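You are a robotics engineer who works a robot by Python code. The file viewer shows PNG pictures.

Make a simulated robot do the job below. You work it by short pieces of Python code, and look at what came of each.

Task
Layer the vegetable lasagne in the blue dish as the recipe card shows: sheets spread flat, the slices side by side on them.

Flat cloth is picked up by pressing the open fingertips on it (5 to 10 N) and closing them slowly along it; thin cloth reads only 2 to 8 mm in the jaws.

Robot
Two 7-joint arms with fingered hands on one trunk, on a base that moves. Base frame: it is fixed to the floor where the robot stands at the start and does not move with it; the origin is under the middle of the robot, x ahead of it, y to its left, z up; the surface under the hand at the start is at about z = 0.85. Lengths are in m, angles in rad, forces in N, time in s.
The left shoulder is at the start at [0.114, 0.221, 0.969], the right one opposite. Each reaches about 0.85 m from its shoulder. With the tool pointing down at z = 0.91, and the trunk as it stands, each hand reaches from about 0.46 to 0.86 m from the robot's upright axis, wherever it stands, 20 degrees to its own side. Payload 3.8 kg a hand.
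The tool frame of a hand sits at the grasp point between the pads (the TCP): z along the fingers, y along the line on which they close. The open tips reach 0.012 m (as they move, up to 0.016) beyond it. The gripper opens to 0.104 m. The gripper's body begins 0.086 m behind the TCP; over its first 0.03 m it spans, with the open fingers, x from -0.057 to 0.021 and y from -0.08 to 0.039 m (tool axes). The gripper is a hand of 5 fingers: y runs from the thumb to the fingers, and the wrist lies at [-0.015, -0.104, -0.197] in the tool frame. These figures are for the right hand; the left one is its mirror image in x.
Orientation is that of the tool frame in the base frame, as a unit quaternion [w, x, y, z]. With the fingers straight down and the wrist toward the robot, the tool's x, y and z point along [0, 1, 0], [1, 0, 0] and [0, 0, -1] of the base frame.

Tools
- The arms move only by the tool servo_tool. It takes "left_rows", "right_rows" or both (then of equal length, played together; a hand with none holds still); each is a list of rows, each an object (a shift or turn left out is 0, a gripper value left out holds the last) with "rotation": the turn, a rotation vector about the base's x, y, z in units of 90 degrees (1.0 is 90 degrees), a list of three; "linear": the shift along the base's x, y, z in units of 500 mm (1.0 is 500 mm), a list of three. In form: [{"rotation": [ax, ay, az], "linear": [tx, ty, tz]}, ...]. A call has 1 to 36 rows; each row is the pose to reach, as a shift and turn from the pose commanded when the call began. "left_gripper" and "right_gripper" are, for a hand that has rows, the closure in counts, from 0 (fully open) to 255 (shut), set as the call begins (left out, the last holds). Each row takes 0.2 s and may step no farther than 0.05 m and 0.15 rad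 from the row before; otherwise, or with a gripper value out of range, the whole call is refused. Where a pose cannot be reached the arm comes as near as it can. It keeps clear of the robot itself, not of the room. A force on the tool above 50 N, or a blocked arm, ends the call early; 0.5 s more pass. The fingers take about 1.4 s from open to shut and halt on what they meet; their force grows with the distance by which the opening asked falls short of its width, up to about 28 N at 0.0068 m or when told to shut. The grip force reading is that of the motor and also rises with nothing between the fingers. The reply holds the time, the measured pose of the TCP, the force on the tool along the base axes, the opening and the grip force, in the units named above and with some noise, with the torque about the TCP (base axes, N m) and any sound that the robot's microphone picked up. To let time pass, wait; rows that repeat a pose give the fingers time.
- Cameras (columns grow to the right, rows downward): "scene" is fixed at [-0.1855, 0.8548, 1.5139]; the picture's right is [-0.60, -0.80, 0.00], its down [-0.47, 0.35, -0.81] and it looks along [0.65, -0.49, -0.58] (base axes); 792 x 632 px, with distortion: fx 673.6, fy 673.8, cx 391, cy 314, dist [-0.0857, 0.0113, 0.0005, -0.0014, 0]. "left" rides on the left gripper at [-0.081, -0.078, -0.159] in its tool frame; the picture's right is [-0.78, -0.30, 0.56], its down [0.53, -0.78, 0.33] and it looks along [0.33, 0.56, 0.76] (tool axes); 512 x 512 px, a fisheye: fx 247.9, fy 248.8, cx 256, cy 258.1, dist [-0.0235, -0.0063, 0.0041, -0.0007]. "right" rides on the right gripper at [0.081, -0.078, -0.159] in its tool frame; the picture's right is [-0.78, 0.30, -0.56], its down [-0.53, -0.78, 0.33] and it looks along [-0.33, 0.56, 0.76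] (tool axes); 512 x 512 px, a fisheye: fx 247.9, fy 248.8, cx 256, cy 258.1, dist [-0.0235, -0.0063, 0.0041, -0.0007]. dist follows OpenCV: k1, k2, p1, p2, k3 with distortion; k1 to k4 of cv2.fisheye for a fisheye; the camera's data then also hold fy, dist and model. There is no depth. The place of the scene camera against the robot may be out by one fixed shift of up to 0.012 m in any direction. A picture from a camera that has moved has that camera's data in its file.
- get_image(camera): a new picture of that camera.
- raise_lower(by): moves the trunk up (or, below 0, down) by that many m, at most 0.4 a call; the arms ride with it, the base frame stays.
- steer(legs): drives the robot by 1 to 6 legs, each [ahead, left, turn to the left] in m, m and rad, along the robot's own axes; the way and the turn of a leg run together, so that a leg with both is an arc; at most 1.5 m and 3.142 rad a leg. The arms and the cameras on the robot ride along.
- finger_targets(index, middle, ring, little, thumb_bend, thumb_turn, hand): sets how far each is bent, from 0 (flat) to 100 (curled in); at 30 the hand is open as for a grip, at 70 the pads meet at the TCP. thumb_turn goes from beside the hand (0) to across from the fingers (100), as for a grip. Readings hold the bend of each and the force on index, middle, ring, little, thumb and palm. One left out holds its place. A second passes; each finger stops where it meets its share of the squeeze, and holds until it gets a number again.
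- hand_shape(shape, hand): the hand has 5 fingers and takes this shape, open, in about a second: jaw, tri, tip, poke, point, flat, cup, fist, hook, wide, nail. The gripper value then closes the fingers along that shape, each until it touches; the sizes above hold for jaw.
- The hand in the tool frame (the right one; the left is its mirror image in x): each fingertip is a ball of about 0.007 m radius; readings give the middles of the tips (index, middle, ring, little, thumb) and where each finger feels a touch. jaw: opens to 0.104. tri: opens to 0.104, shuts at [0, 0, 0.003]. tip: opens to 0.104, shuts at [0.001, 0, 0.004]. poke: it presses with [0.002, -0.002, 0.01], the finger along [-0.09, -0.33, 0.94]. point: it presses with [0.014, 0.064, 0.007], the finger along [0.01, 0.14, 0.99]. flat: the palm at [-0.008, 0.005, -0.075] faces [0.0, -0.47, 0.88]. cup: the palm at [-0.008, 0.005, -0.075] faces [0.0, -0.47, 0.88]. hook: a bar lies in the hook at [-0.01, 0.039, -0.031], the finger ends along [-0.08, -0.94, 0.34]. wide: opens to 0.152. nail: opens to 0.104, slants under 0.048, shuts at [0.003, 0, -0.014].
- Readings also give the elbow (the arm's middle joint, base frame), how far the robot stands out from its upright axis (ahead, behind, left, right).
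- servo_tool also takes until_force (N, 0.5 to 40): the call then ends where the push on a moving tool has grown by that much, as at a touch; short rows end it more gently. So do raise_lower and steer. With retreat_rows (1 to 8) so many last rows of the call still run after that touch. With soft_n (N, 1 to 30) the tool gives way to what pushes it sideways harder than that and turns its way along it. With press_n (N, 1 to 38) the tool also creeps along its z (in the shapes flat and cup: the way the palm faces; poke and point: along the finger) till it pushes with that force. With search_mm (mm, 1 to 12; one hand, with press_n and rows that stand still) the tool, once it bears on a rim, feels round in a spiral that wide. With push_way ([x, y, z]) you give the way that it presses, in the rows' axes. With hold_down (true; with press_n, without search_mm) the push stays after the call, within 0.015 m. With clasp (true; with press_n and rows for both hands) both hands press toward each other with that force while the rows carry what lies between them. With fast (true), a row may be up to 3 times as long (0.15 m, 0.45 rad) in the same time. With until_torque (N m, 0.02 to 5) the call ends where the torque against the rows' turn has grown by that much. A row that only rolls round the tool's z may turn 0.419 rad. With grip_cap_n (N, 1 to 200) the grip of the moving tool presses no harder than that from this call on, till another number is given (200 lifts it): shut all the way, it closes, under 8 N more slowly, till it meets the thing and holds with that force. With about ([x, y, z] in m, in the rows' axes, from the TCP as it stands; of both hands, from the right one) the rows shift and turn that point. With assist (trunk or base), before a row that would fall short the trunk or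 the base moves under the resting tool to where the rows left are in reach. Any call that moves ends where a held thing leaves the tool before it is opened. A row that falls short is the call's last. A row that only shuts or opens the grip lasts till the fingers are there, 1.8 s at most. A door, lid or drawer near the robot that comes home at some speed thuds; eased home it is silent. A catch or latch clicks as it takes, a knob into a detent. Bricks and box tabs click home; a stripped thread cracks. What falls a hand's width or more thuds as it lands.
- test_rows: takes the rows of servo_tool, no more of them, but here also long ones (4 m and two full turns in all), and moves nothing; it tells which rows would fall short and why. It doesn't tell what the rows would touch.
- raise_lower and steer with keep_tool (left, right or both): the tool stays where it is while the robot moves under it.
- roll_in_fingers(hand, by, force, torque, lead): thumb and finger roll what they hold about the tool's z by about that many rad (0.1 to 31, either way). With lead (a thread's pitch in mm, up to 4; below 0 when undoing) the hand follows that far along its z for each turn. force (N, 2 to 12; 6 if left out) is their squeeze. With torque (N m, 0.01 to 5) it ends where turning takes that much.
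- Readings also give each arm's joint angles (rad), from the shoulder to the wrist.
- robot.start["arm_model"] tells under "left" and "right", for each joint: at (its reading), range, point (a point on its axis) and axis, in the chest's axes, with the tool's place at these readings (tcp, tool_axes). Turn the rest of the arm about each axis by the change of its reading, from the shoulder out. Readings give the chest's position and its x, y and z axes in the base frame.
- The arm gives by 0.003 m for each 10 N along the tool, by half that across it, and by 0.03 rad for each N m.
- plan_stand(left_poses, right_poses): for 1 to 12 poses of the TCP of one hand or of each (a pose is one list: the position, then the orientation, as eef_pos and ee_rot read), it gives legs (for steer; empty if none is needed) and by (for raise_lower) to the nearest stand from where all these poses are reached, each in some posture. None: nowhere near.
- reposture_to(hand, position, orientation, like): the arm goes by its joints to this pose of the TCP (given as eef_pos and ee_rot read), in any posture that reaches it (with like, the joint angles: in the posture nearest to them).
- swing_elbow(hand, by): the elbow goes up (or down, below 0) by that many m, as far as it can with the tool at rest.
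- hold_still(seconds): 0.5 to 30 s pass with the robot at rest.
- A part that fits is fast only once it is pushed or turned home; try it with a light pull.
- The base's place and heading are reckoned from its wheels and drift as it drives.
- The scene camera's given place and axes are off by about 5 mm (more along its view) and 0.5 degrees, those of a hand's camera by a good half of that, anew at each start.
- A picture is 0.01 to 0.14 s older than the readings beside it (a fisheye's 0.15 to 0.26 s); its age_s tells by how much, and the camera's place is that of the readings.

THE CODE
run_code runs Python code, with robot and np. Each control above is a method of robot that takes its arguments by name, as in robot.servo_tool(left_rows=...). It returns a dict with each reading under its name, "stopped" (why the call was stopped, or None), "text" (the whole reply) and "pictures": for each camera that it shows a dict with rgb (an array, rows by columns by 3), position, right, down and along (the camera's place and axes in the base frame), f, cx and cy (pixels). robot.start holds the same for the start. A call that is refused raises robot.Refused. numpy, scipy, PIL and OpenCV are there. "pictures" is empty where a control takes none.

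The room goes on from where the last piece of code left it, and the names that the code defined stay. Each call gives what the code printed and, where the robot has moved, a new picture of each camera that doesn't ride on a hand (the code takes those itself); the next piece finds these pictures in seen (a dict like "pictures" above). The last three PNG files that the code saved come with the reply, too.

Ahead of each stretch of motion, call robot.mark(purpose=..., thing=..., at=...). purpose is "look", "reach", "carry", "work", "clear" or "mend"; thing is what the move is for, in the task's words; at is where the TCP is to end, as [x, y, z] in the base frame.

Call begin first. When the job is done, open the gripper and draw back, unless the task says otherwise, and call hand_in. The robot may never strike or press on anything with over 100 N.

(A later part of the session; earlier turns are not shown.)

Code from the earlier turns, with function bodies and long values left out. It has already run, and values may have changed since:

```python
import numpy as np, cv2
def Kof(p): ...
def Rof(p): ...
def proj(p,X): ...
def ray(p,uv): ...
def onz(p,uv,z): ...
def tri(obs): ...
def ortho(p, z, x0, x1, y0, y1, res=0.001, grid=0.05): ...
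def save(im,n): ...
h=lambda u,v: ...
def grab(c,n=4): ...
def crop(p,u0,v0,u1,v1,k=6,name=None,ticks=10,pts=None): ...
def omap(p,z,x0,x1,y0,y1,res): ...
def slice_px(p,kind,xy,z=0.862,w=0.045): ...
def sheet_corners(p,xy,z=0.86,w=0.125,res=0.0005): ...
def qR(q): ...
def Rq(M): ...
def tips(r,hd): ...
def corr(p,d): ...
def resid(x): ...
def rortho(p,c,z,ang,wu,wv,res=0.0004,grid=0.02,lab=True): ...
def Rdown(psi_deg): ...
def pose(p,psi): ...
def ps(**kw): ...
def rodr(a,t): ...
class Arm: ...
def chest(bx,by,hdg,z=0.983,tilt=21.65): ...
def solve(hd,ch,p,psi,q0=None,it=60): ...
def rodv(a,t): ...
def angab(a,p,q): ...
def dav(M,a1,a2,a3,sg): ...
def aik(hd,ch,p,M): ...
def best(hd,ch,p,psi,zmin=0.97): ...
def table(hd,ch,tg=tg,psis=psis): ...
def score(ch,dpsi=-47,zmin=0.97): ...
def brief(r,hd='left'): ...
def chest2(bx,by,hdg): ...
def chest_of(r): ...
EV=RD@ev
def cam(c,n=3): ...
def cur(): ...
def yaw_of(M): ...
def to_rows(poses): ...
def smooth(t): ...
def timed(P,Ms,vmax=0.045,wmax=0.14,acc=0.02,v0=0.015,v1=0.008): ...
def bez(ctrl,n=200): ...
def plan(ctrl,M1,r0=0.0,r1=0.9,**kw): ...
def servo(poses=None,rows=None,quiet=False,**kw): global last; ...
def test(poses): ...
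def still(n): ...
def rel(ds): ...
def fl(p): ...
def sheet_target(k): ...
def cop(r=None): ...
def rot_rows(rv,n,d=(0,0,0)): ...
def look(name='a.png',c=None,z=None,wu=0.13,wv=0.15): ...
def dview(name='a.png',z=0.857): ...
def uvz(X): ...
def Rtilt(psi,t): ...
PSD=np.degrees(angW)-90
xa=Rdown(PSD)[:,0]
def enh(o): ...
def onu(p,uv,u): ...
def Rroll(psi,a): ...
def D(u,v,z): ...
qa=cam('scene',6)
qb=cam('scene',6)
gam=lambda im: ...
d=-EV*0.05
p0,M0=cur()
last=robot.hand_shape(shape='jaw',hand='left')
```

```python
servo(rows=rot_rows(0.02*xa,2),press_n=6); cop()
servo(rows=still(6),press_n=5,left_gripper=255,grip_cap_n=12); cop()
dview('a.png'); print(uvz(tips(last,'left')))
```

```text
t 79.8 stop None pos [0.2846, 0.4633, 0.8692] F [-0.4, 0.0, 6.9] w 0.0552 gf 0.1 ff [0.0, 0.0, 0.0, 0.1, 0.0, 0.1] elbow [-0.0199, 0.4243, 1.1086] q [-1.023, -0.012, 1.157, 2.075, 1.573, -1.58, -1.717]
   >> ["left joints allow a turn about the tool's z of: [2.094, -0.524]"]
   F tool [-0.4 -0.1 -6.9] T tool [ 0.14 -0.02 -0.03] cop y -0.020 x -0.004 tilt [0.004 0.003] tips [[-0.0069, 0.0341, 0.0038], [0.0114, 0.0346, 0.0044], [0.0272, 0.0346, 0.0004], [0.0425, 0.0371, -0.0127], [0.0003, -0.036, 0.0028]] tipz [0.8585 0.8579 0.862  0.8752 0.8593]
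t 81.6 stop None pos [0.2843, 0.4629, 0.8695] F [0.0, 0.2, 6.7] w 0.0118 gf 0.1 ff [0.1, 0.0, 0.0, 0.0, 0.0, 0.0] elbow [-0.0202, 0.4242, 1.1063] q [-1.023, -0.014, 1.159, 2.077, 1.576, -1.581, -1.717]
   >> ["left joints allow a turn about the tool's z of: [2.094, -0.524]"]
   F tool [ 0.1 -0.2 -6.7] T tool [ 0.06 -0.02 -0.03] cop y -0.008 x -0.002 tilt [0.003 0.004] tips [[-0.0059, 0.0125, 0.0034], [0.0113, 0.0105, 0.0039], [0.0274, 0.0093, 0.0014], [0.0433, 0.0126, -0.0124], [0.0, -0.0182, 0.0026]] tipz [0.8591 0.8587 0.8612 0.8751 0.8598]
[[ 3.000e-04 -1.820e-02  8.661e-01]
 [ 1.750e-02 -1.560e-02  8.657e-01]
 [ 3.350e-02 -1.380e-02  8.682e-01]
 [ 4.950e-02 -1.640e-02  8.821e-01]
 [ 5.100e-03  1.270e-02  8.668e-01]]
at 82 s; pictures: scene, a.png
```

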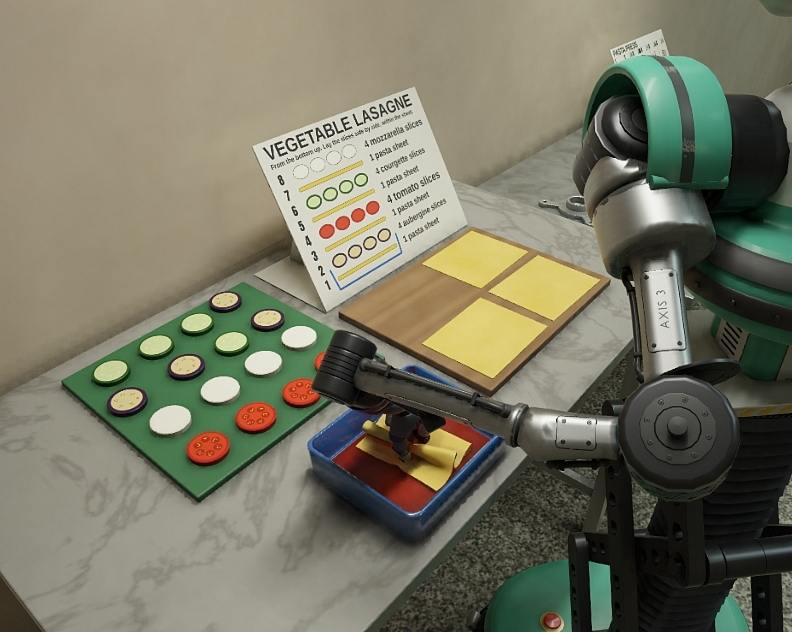

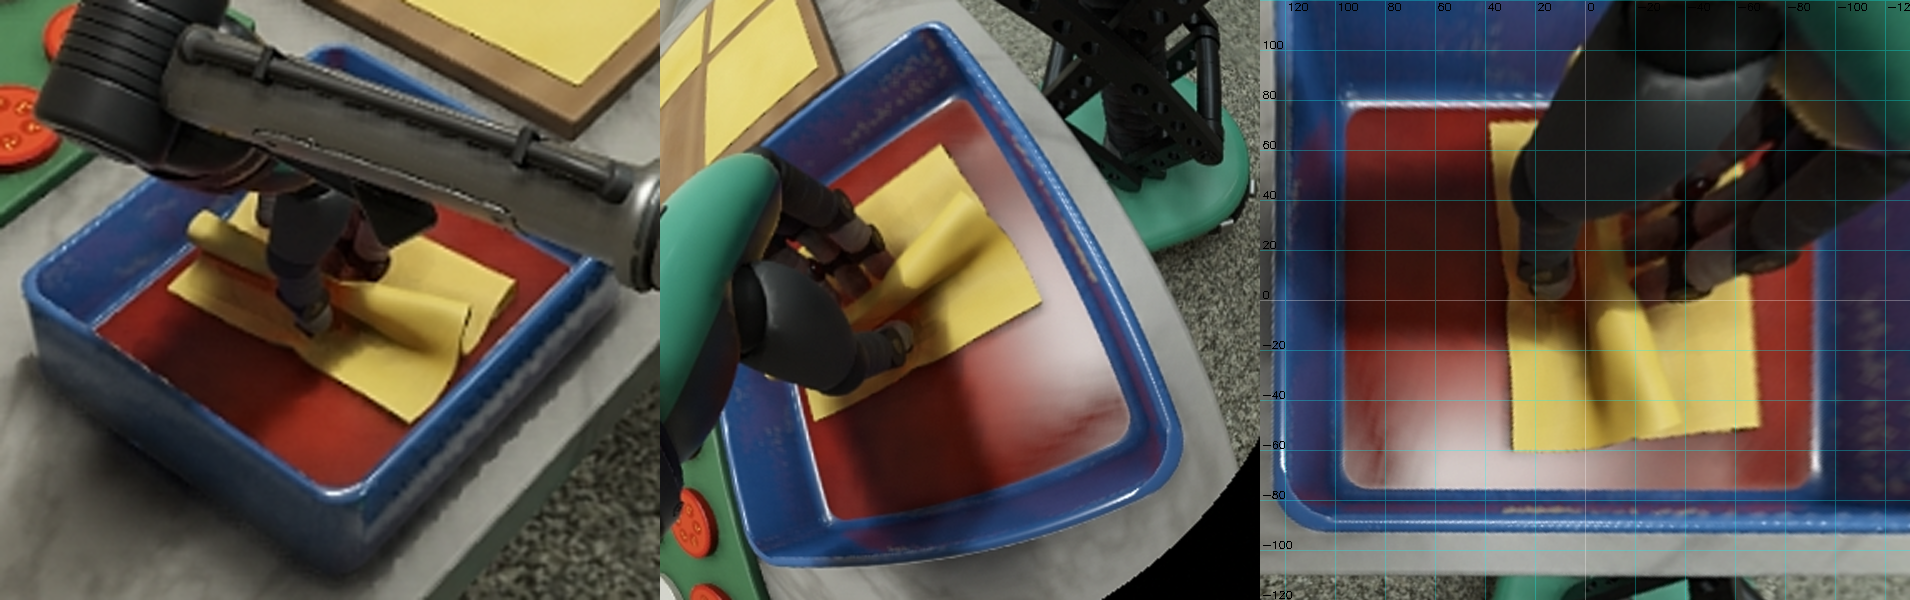

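```python
servo(rows=rel([[0,0,0.0015]]*5),left_gripper=255,grip_cap_n=12); cop()
_,_,i1=dview(None)
if last['left_grasp_force']>5:
    p0,M0=cur()
    servo(plan([p0+[0,0,0.05],D(0.002,-0.03,0.995)],Rdown(PSD),vmax=0.03,v0=0.006,acc=0.01)); cop()
p,q,i2=dview(None); save(np.vstack([i1,i2]),'a.png'); save(gam(crop(q,350,330,510,480,6)),'b.png')
```

```text
t 83.8 stop None pos [0.283, 0.4622, 0.8692] F [-0.2, 1.1, 2.1] w 0.0 gf 12.0 ff [0.0, 0.0, 0.0, 0.0, 0.1, 0.0] elbow [-0.0206, 0.4254, 1.1089] q [-1.026, -0.017, 1.159, 2.082, 1.573, -1.58, -1.717]
   >> ["left joints allow a turn about the tool's z of: [2.094, -0.524]"]
   F tool [ 0.1 -1.1 -2.1] T tool [-0.01 -0.   -0.01] cop y 0.005 x -0.001 tilt [0.004 0.001] tips [[-0.0079, 0.0031, 0.0041], [0.0108, 0.0019, 0.004], [0.0268, -0.0001, 0.0008], [0.0425, 0.0011, -0.0123], [0.0001, -0.0101, 0.0035]] tipz [0.8581 0.8582 0.8615 0.8747 0.8587]
t 85.6 stop None pos [0.2865, 0.4402, 0.9954] F [-0.1, -0.2, -0.7] w 0.0 gf 12.4 ff [0.1, 0.0, 0.0, 0.1, 0.0, 0.1] elbow [-0.0244, 0.4353, 1.1286] q [-1.065, 0.002, 1.449, 2.342, 1.813, -1.777, -1.45]
   >> ["left joints allow a turn about the tool's z of: [0.698, -0.698]"]
   F tool [-0.1  0.2  0.7] T tool [-0.    0.01  0.02]  tilt [0. 0.] tips [[-0.0079, 0.0031, 0.0041], [0.0108, 0.0019, 0.004], [0.0268, -0.0001, 0.0008], [0.0425, 0.0011, -0.0123], [-0.0004, -0.0099, 0.0034]] tipz [0.9843 0.9844 0.9876 1.0007 0.985 ]
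at 86 s; pictures: scene, a.png, b.png
```

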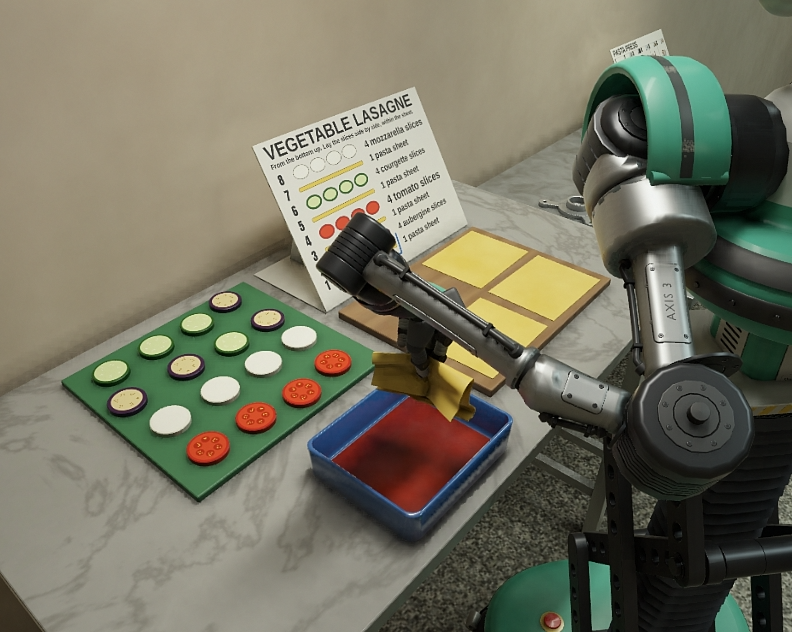

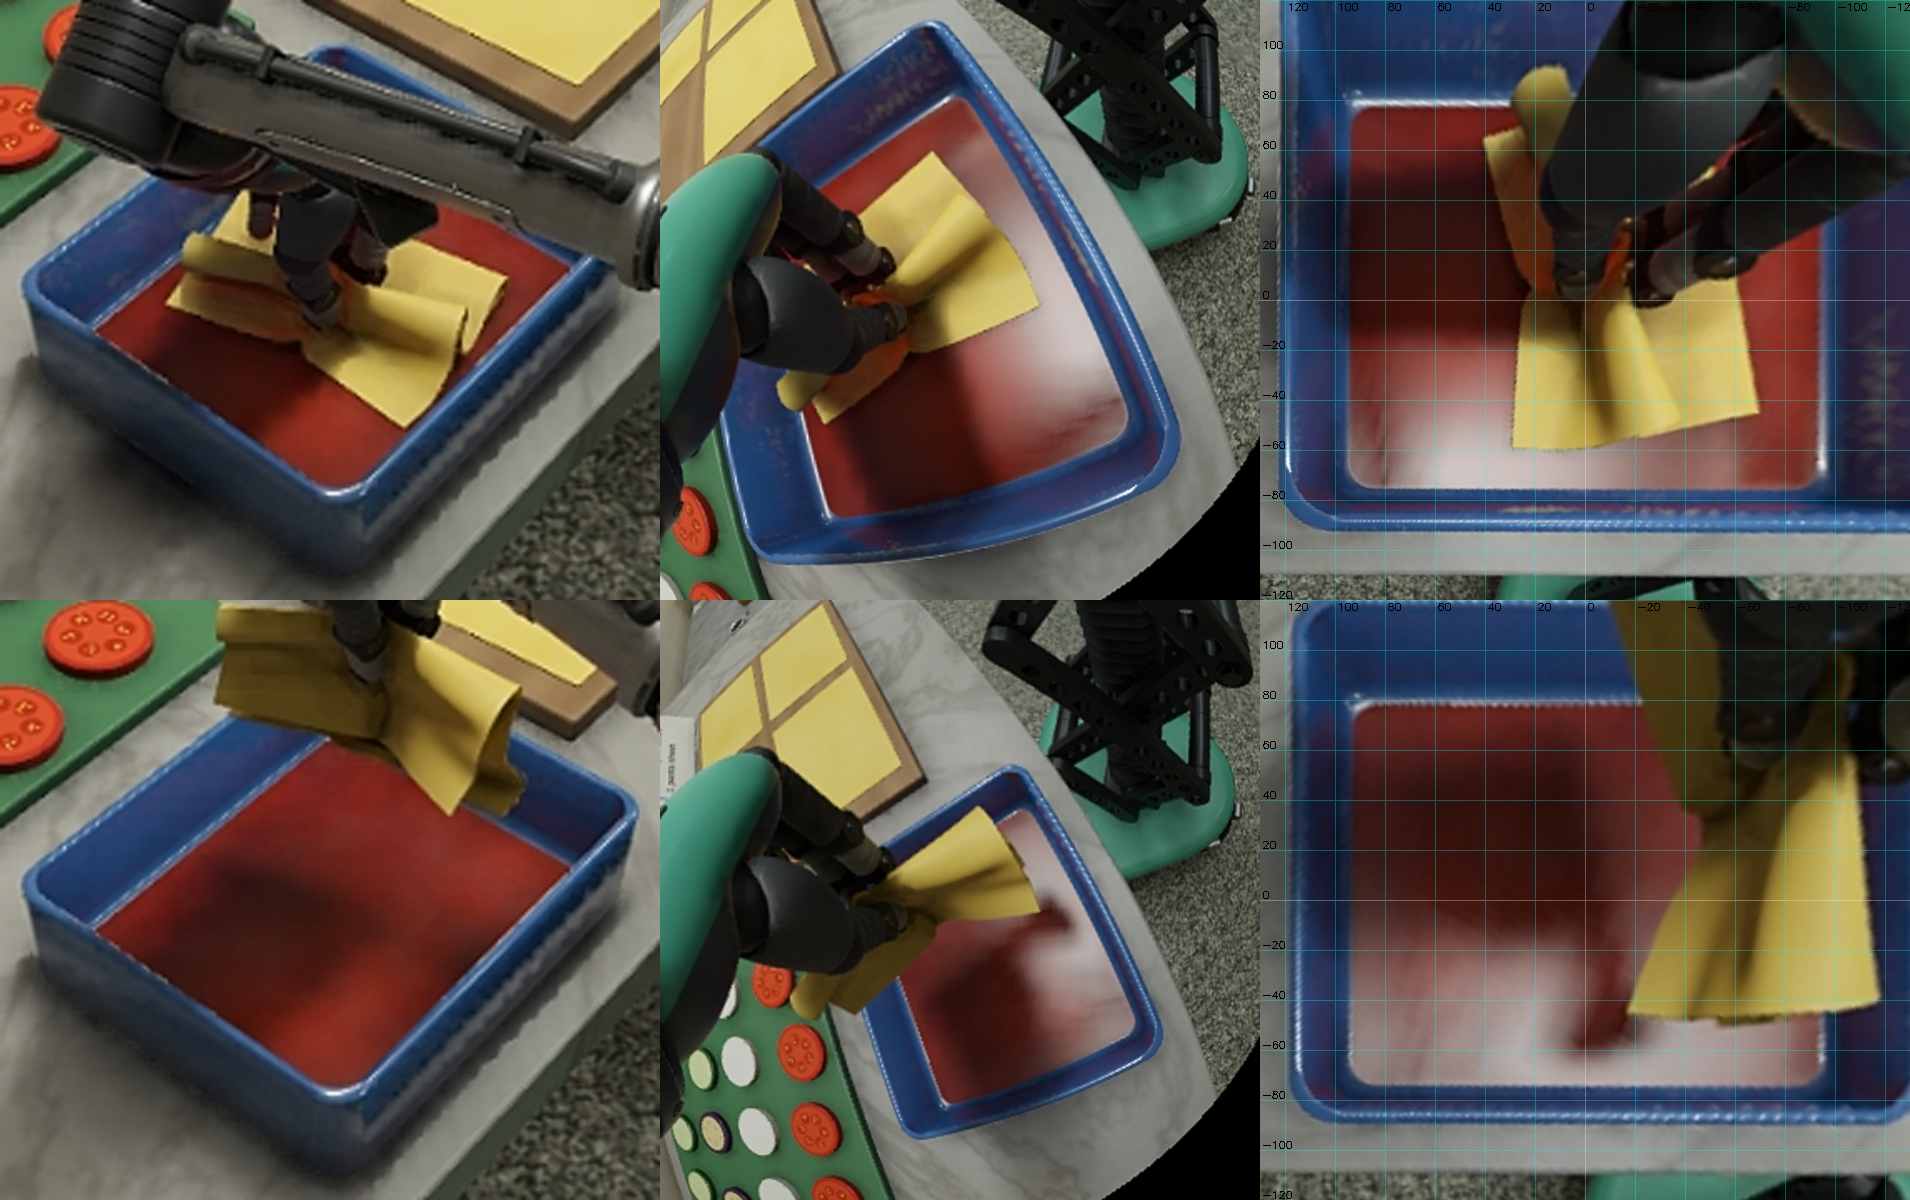

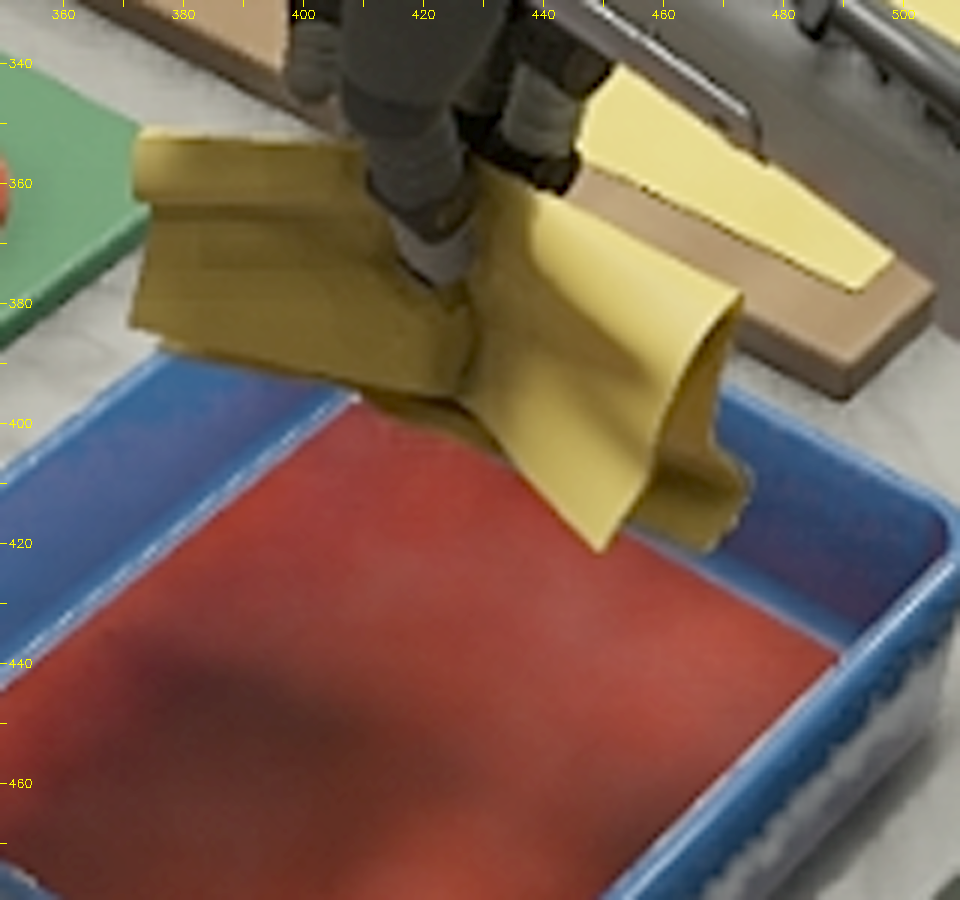

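```python
p0,M0=cur(); print(uvz(p0))
X,e=tri([(q,(449.5,421.5)),(p,(357.5,317))]); print('thumb near corner',uvz(X),e)
X,e=tri([(q,(473,378.5)),(p,(320,254))]); print('near ridge',uvz(X),e)
for u in (-0.05,-0.056,-0.062): print('long corner',onu(q,(467.5,421.5),u),'knee',onu(q,(474,410),u))
print('far thumb corner',onu(q,(371.5,383.5),0.06),'far long',onu(q,(376,387),0.066))
for v,z,a in [(-0.125,0.96,0),(-0.125,0.96,0.2),(-0.125,1.0,0.2)]:
    print(best('left',chest_of(last),D(0,v,z),PSD)[0], aik('left',chest_of(last),D(0,v,z),Rtilt(PSD,a))[1].max())
```

```text
[[ 0.0029 -0.0281  0.9954]]
thumb near corner [[-0.0574  0.0045  0.9618]] [0.0019 0.0019]
near ridge [[-0.0575 -0.0405  0.9978]] [0.0011 0.0011]
long corner [-0.05   -0.0516  0.9147] knee [-0.05   -0.0647  0.925 ]
long corner [-0.056  -0.0417  0.9259] knee [-0.056  -0.0546  0.9361]
long corner [-0.062  -0.0318  0.9372] knee [-0.062  -0.0445  0.9472]
far thumb corner [0.06   0.0066 0.9556] far long [ 0.066  -0.0084  0.936 ]
-0.04243469139727596 -0.04243469139727596
-0.04243469139727596 0.08319185004499774
-0.09352892920584699 0.024335632494293602
at 86 s; pictures: none, as the robot has not moved
```

```python
MR=Rroll(PSD-8,0.35)
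pl=plan([D(0.0,-0.10,0.995),D(0.0,-0.112,0.985),D(0.0,-0.112,0.953)],MR,r1=0.6,vmax=0.025,acc=0.008,v0=0.008)
test(pl)
servo(pl); cop()
p,q,_=dview('a.png'); save(gam(crop(q,390,320,540,470,6)),'b.png')
```

```text
7 every row is in reach
left fingertips at the last pose, as now bent (base frame): [[0.296, 0.352, 0.949], [0.315, 0.355, 0.95], [0.33, 0.359, 0.953], [0.344, 0.364, 0.966], [0.303, 0.365, 0.946]]
t 90.7 stop None pos [0.3017, 0.3575, 0.9543] F [0.0, -0.6, -0.7] w 0.0 gf 11.9 ff [0.0, 0.1, 0.0, 0.0, 0.0, 0.0] elbow [-0.0187, 0.418, 1.0978] q [-0.976, -0.023, 1.171, 2.264, 1.89, -1.717, -1.637]
   >> ["left joints allow a turn about the tool's z of: [1.92, -0.698]"]
   F tool [-0.1  0.3  0.9] T tool [-0.01  0.01 -0.01] cop y -0.012 x -0.014 tilt [0.047 0.339] tips [[-0.0073, 0.0038, 0.0043], [0.0108, 0.0019, 0.004], [0.0268, -0.0001, 0.0008], [0.0425, 0.0011, -0.0123], [-0.0004, -0.0099, 0.0034]] tipz [0.9442 0.9447 0.9478 0.9612 0.9407]
at 91 s; pictures: scene, a.png, b.png
```

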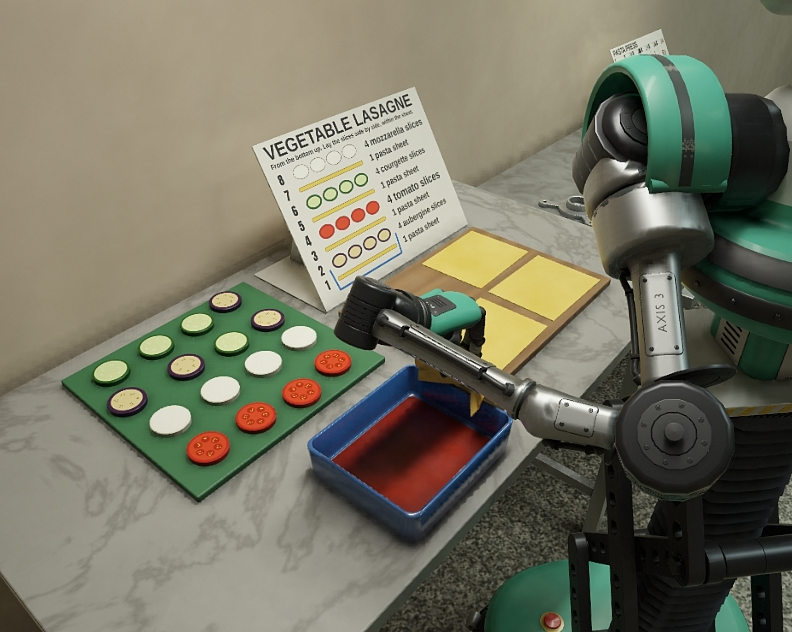

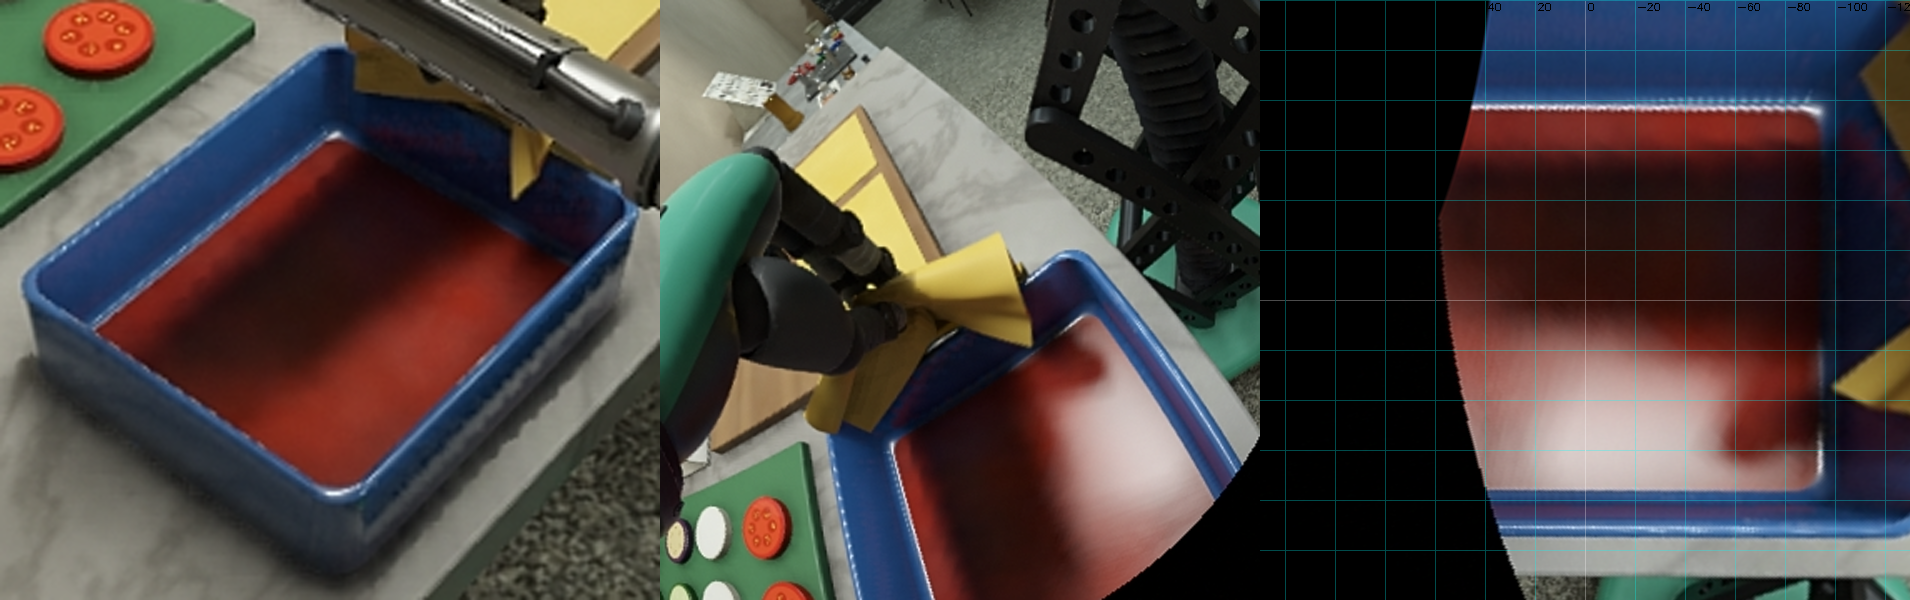

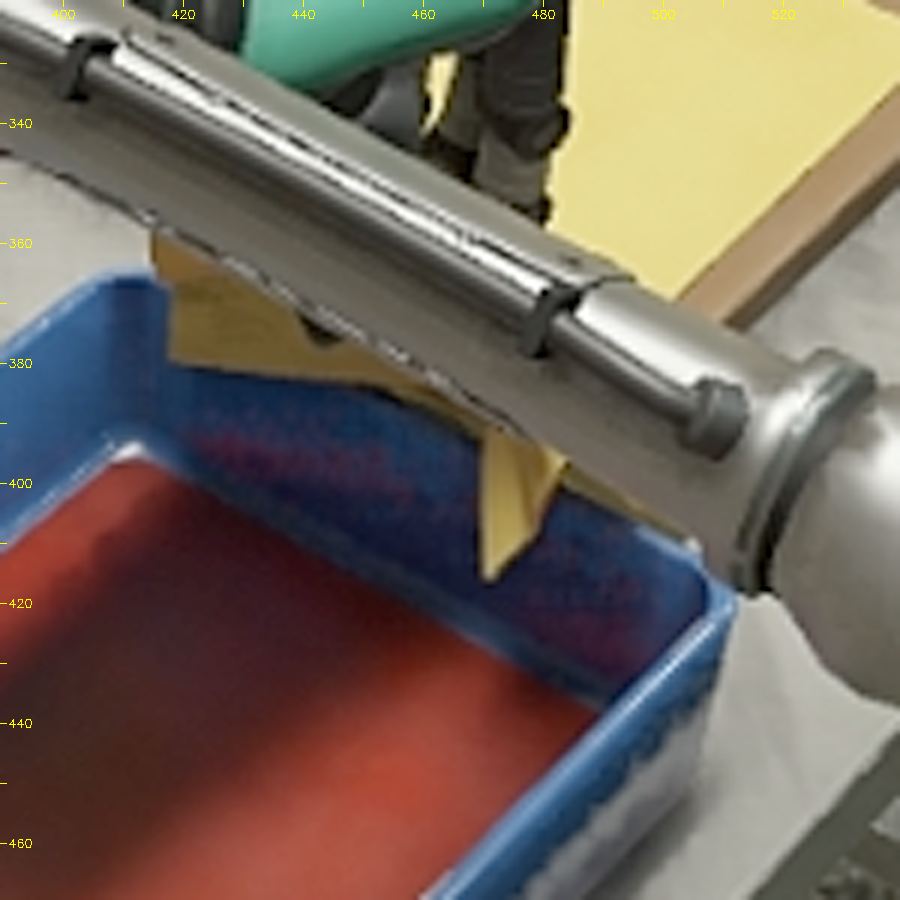

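```python
pl=[(D(0.0,v,z),Rroll(PSD-8+y,a)) for v,z,a,y in [(-0.106,0.946,0.35,0),(-0.095,0.935,0.32,0),(-0.082,0.922,0.25,0),(-0.069,0.910,0.15,1),(-0.058,0.901,0.05,2),(-0.051,0.893,0.0,2),(-0.048,0.885,0.0,2),(-0.047,0.878,0.0,2)]]
test(pl)
servo(pl); cop()
p,q,_=dview('a.png'); save(gam(crop(q,370,350,520,500,6)),'b.png')
```

```text
8 every row is in reach
left fingertips at the last pose, as now bent (base frame): [[0.282, 0.416, 0.872], [0.301, 0.42, 0.872], [0.316, 0.424, 0.875], [0.331, 0.424, 0.888], [0.288, 0.43, 0.873]]
t 93.3 stop None pos [0.2891, 0.4203, 0.8769] F [0.1, -0.4, 0.7] w 0.0 gf 12.4 ff [0.0, 0.0, 0.1, 0.0, 0.0, 0.1] elbow [-0.0183, 0.4266, 1.1072] q [-1.021, -0.003, 1.082, 2.194, 1.525, -1.606, -1.703]
   >> ["left joints allow a turn about the tool's z of: [2.269, -0.524]"]
   F tool [ 0.1  0.4 -0.7] T tool [-0.05 -0.04 -0.03]  tilt [0.004 0.002] tips [[-0.0071, 0.0023, 0.0047], [0.0108, 0.0019, 0.004], [0.0268, -0.0001, 0.0008], [0.0425, 0.0011, -0.0123], [-0.0004, -0.0099, 0.0034]] tipz [0.8652 0.8659 0.8692 0.8824 0.8665]
at 93 s; pictures: scene, a.png, b.png
```

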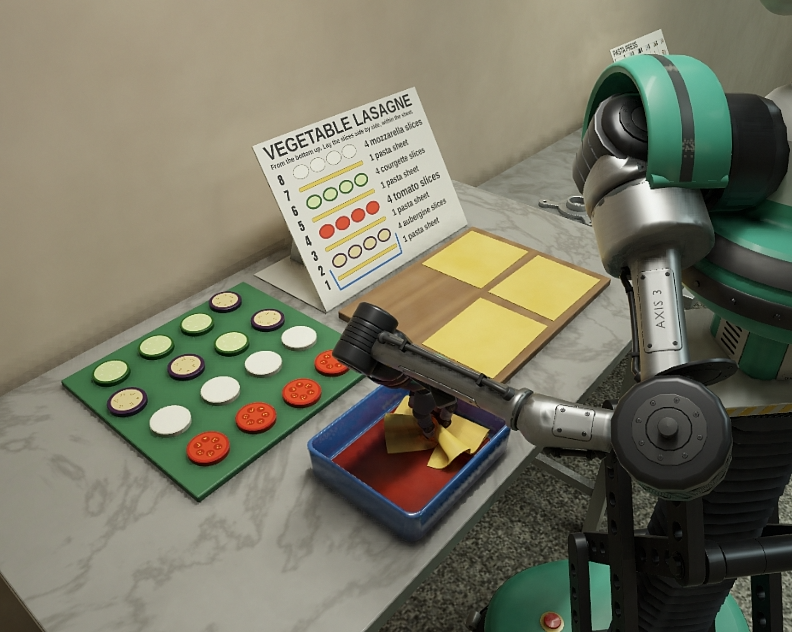

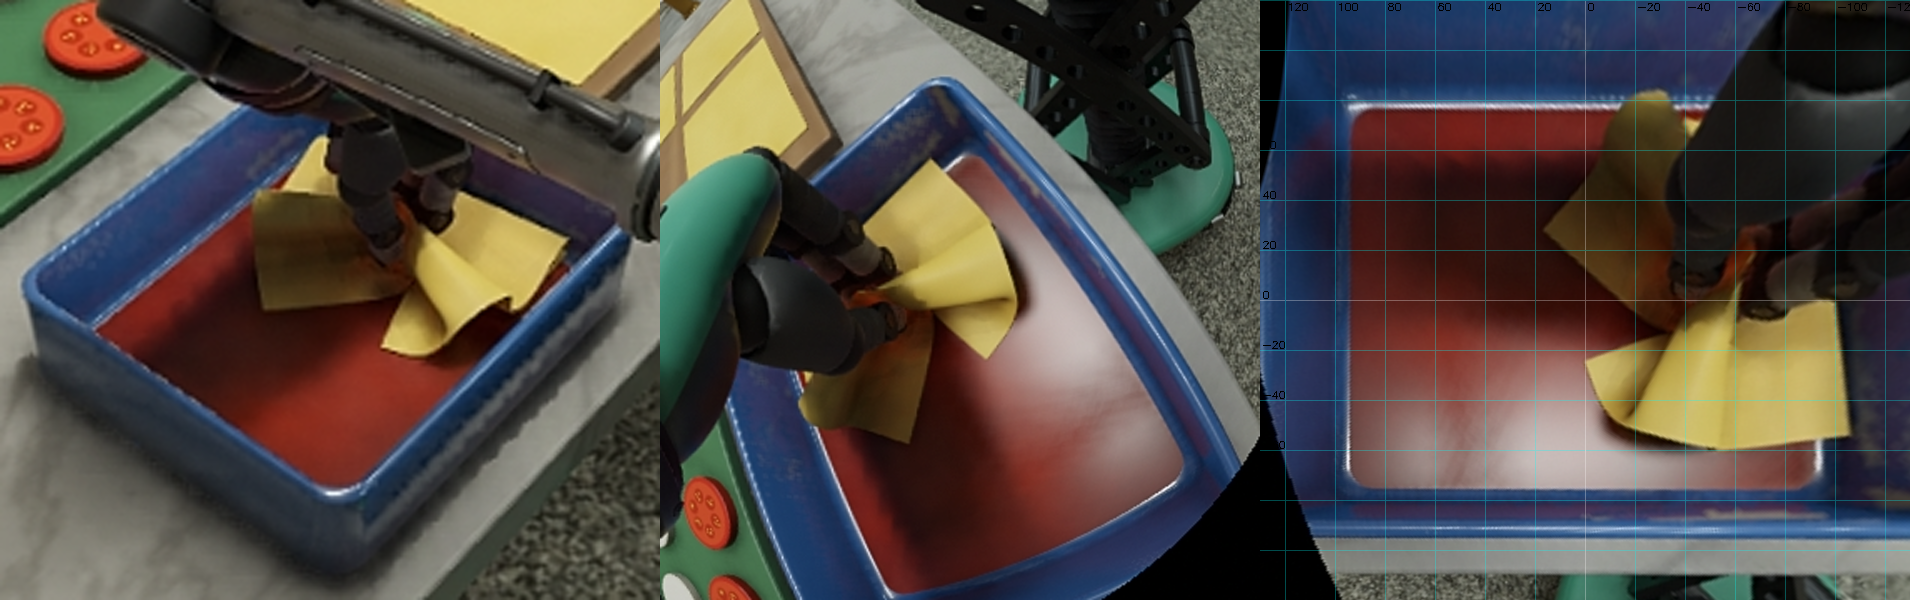

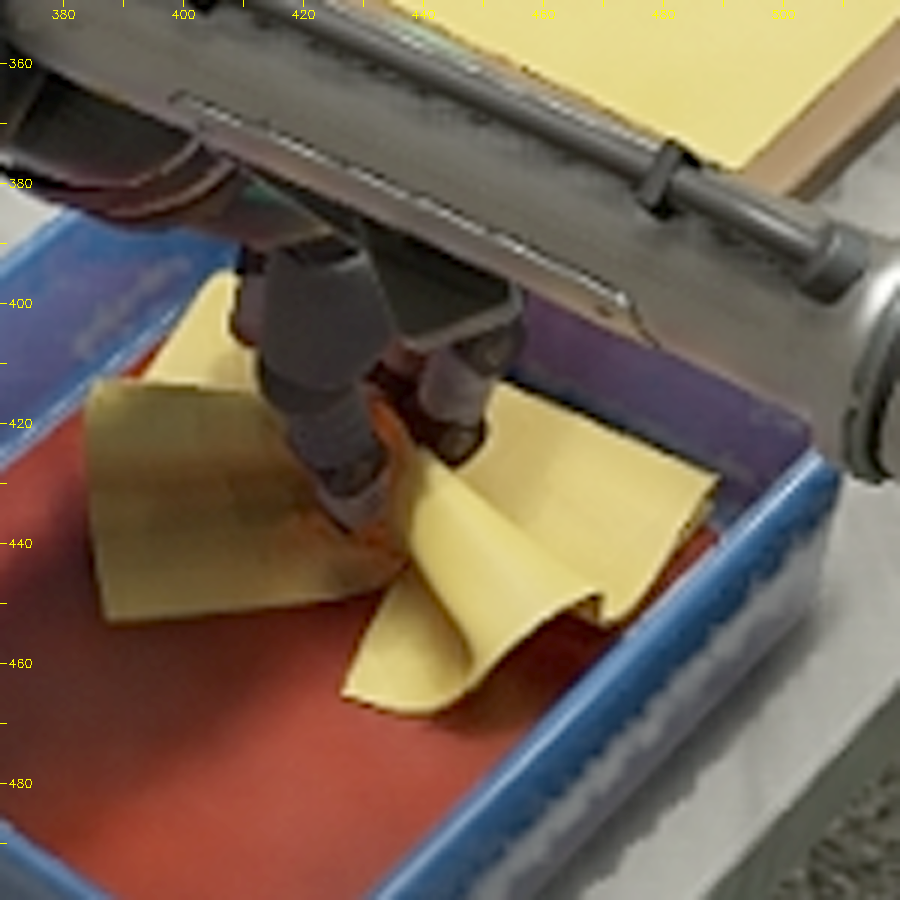

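```python
S8=cam('scene',12); L8=cam('left',8)
a=gam(crop(S8,455,415,505,470,16)); b=gam(crop(L8,200,205,376,410,4)); bb=np.zeros((880,b.shape[1],3),np.uint8); bb[:b.shape[0]]=b
save(np.hstack([a,bb]),'a.png')
X,e=tri([(S8,(489,429.5)),(L8,(292.5,224.5))]); print('long end',uvz(X),e)
X,e=tri([(S8,(426.5,465)),(L8,(326.5,345))]); print('thumb near corner',uvz(X),e)
X,e=tri([(S8,(387,452.5)),(L8,(280,396))]); print('thumb far corner',uvz(X),e)
```

```text
long end [[-0.0554 -0.0993  0.8659]] [0.0009 0.0009]
thumb near corner [[-0.027   0.0016  0.8627]] [0.0004 0.0004]
thumb far corner [[0.0244 0.0181 0.8632]] [0.0006 0.0006]
at 93 s; pictures: a.png
```

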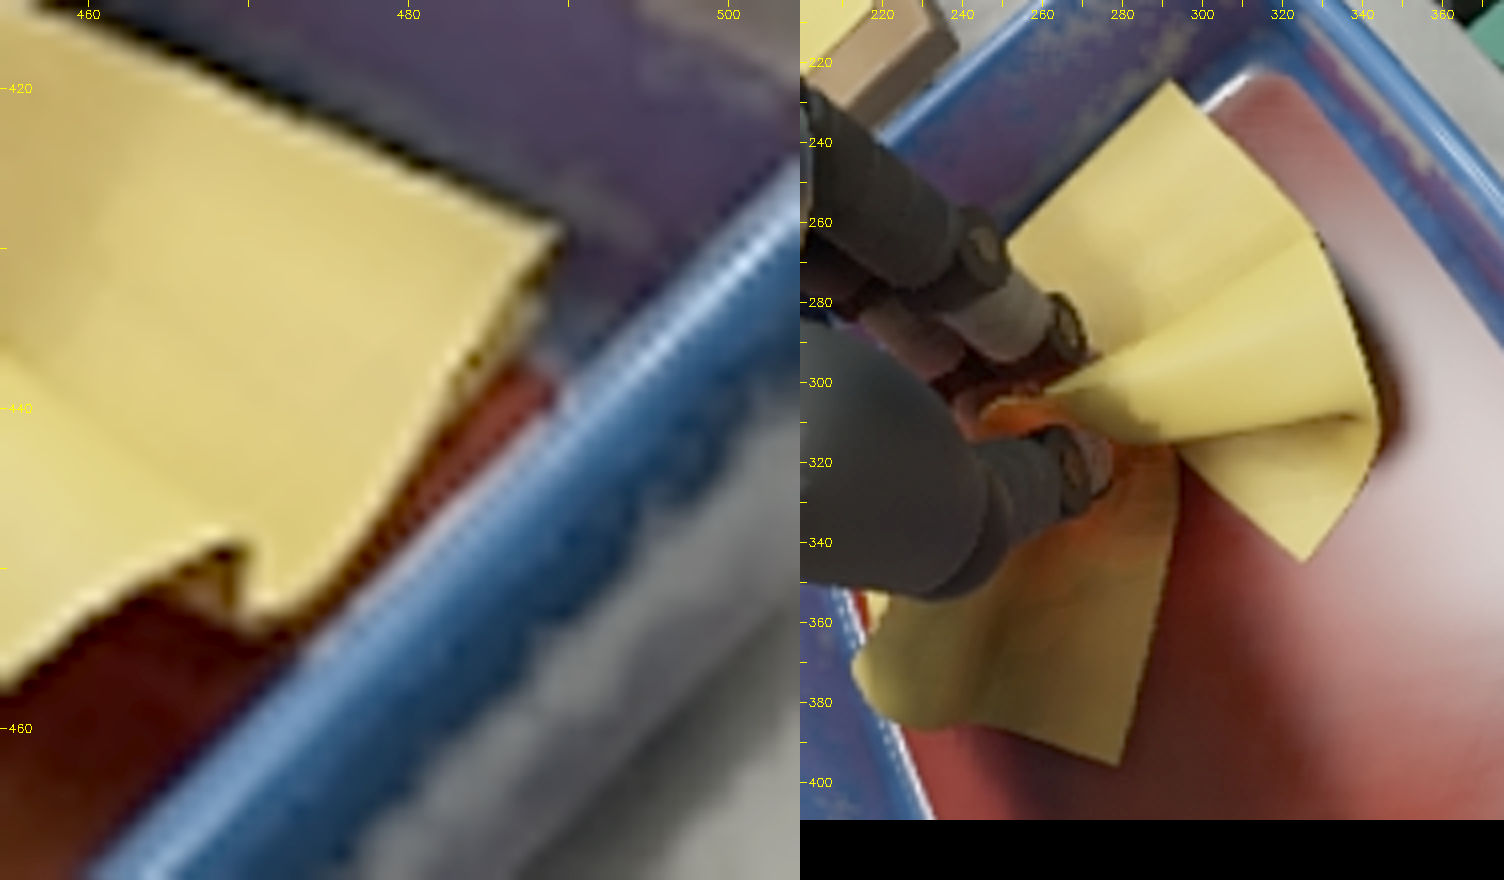

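```python
MR=Rroll(PSD-8,0.35)
pl=plan([D(0.0,-0.045,0.95),D(0.0,-0.05,1.01),D(0.0,-0.116,1.01),D(0.0,-0.116,0.99),D(0.0,-0.116,0.953)],MR,r0=0.1,r1=0.6,vmax=0.03,acc=0.008,v0=0.008)
print([uvz(p_)[0].round(3).tolist() for p_,M_ in pl]); test(pl)
servo(pl,grip_cap_n=8); cop()
p,q,_=dview('a.png'); save(gam(crop(q,390,320,540,470,6)),'b.png')
```

```text
[[0.001, -0.048, 0.888], [0.001, -0.048, 0.906], [0.0, -0.049, 0.931], [0.0, -0.056, 0.959], [0.0, -0.069, 0.982], [0.0, -0.089, 0.994], [0.0, -0.107, 0.989], [0.0, -0.115, 0.975], [0.0, -0.116, 0.962], [0.0, -0.116, 0.953]]
10 every row is in reach
left fingertips at the last pose, as now bent (base frame): [[0.296, 0.349, 0.949], [0.315, 0.352, 0.95], [0.331, 0.356, 0.953], [0.345, 0.361, 0.966], [0.303, 0.362, 0.946]]
t 95.8 stop None pos [0.3035, 0.3544, 0.951] F [-0.5, -0.7, -0.2] w 0.0 gf 7.9 ff [0.1, 0.0, 0.0, 0.2, 0.0, 0.0] elbow [-0.0147, 0.4176, 1.0969] q [-0.969, -0.028, 1.162, 2.271, 1.88, -1.716, -1.623]
   >> ["left joints allow a turn about the tool's z of: [1.92, -0.524]"]
   F tool [-0.6  0.6  0.4] T tool [0.02 0.01 0.  ]  tilt [0.04  0.339] tips [[-0.007, 0.0012, 0.004], [0.0113, 0.0011, 0.0045], [0.0268, -0.0001, 0.0008], [0.0425, 0.0011, -0.0123], [0.0009, -0.0107, 0.0034]] tipz [0.9404 0.9406 0.9443 0.9576 0.9372]
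at 96 s; pictures: scene, a.png, b.png
```

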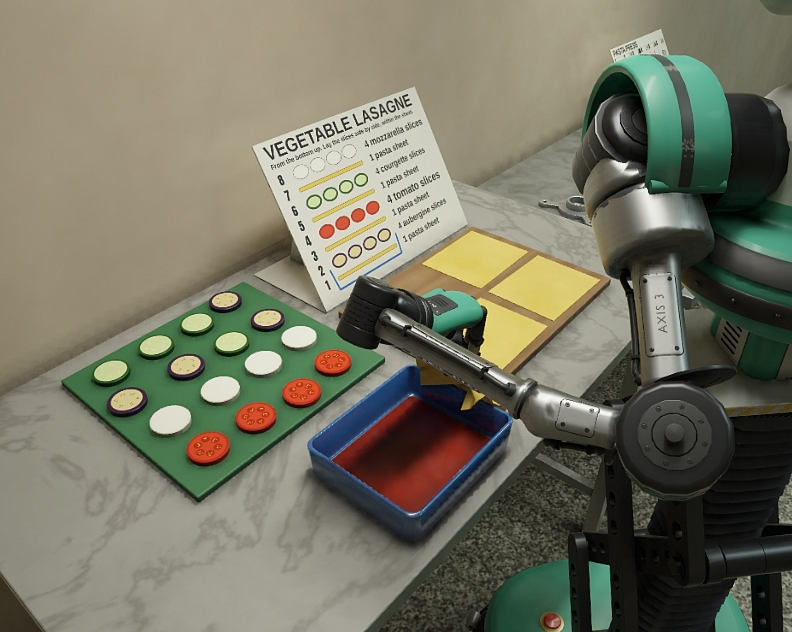

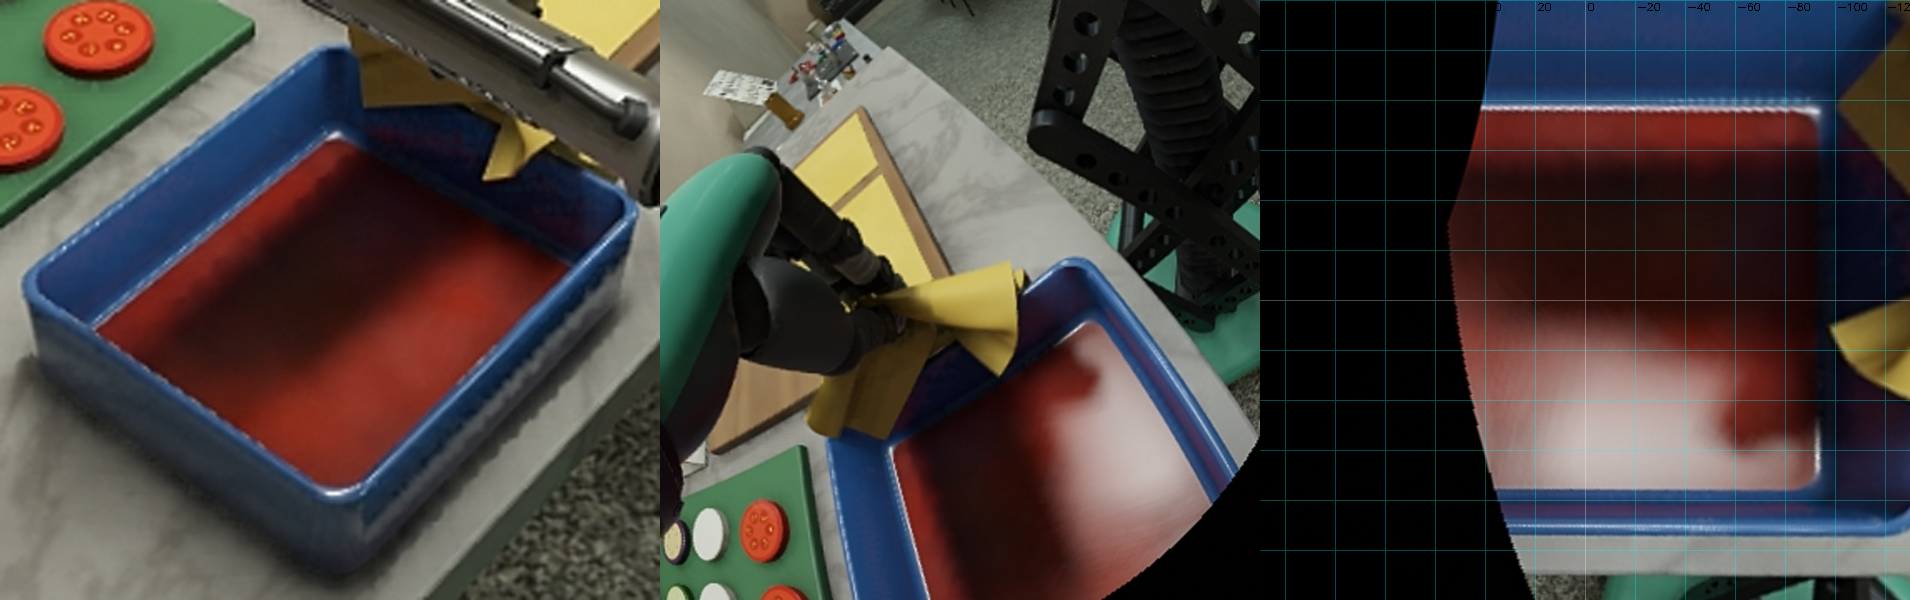

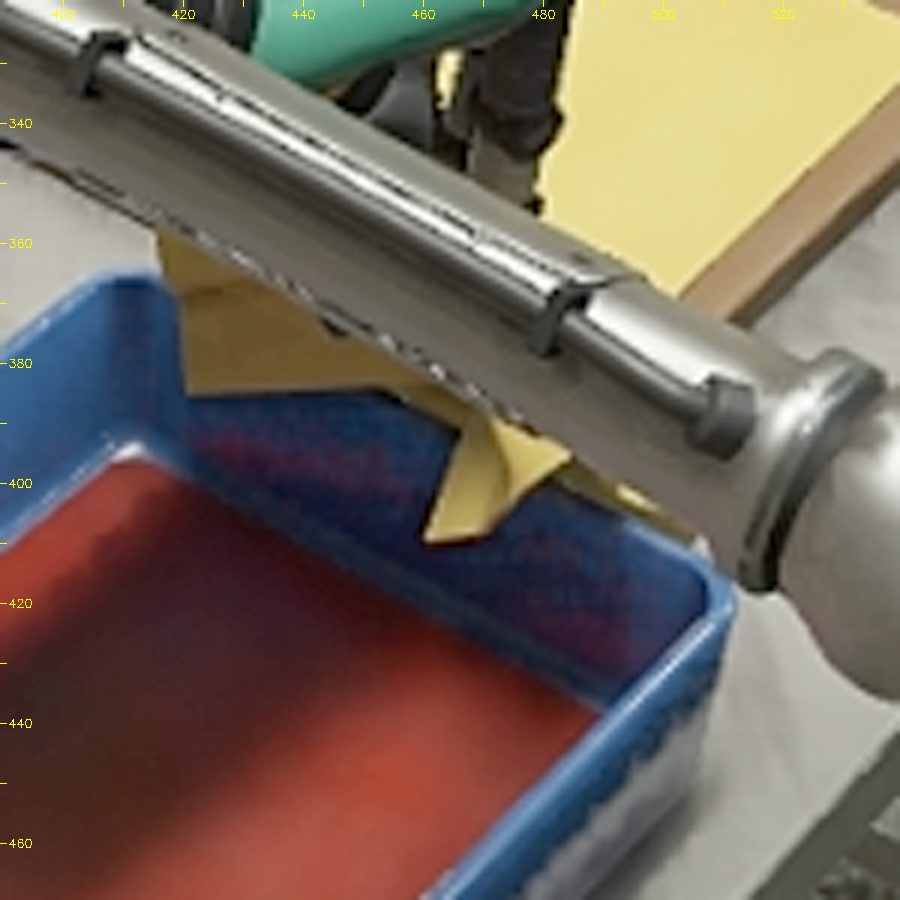

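```python
pl=[(D(0.0,v,z),Rroll(PSD-8,a)) for v,z,a in [(-0.108,0.943,0.35),(-0.095,0.928,0.35),(-0.080,0.914,0.35),(-0.068,0.906,0.35),(-0.062,0.904,0.35)]]
servo(pl); cop()
p,q,_=dview('a.png'); save(gam(crop(q,390,350,540,480,6)),'b.png')
```

```text
t 98.5 stop None pos [0.2904, 0.4057, 0.9053] F [-0.7, 0.2, -0.1] w 0.0 gf 8.2 ff [0.0, 0.0, 0.1, 0.1, 0.0, 0.1] elbow [-0.0091, 0.4261, 1.0911] q [-0.956, 0.003, 1.159, 2.035, 1.845, -1.768, -1.836]
   >> ["left joints allow a turn about the tool's z of: [1.745, -0.698]"]
   F tool [-0.7 -0.3 -0. ] T tool [-0.01 -0.02 -0.02]  tilt [0.054 0.337] tips [[-0.007, 0.0012, 0.004], [0.0109, 0.0015, 0.0042], [0.0268, -0.0001, 0.0008], [0.0425, 0.0011, -0.0123], [0.0009, -0.0107, 0.0034]] tipz [0.8946 0.8955 0.899  0.9125 0.8915]
at 99 s; pictures: scene, a.png, b.png
```

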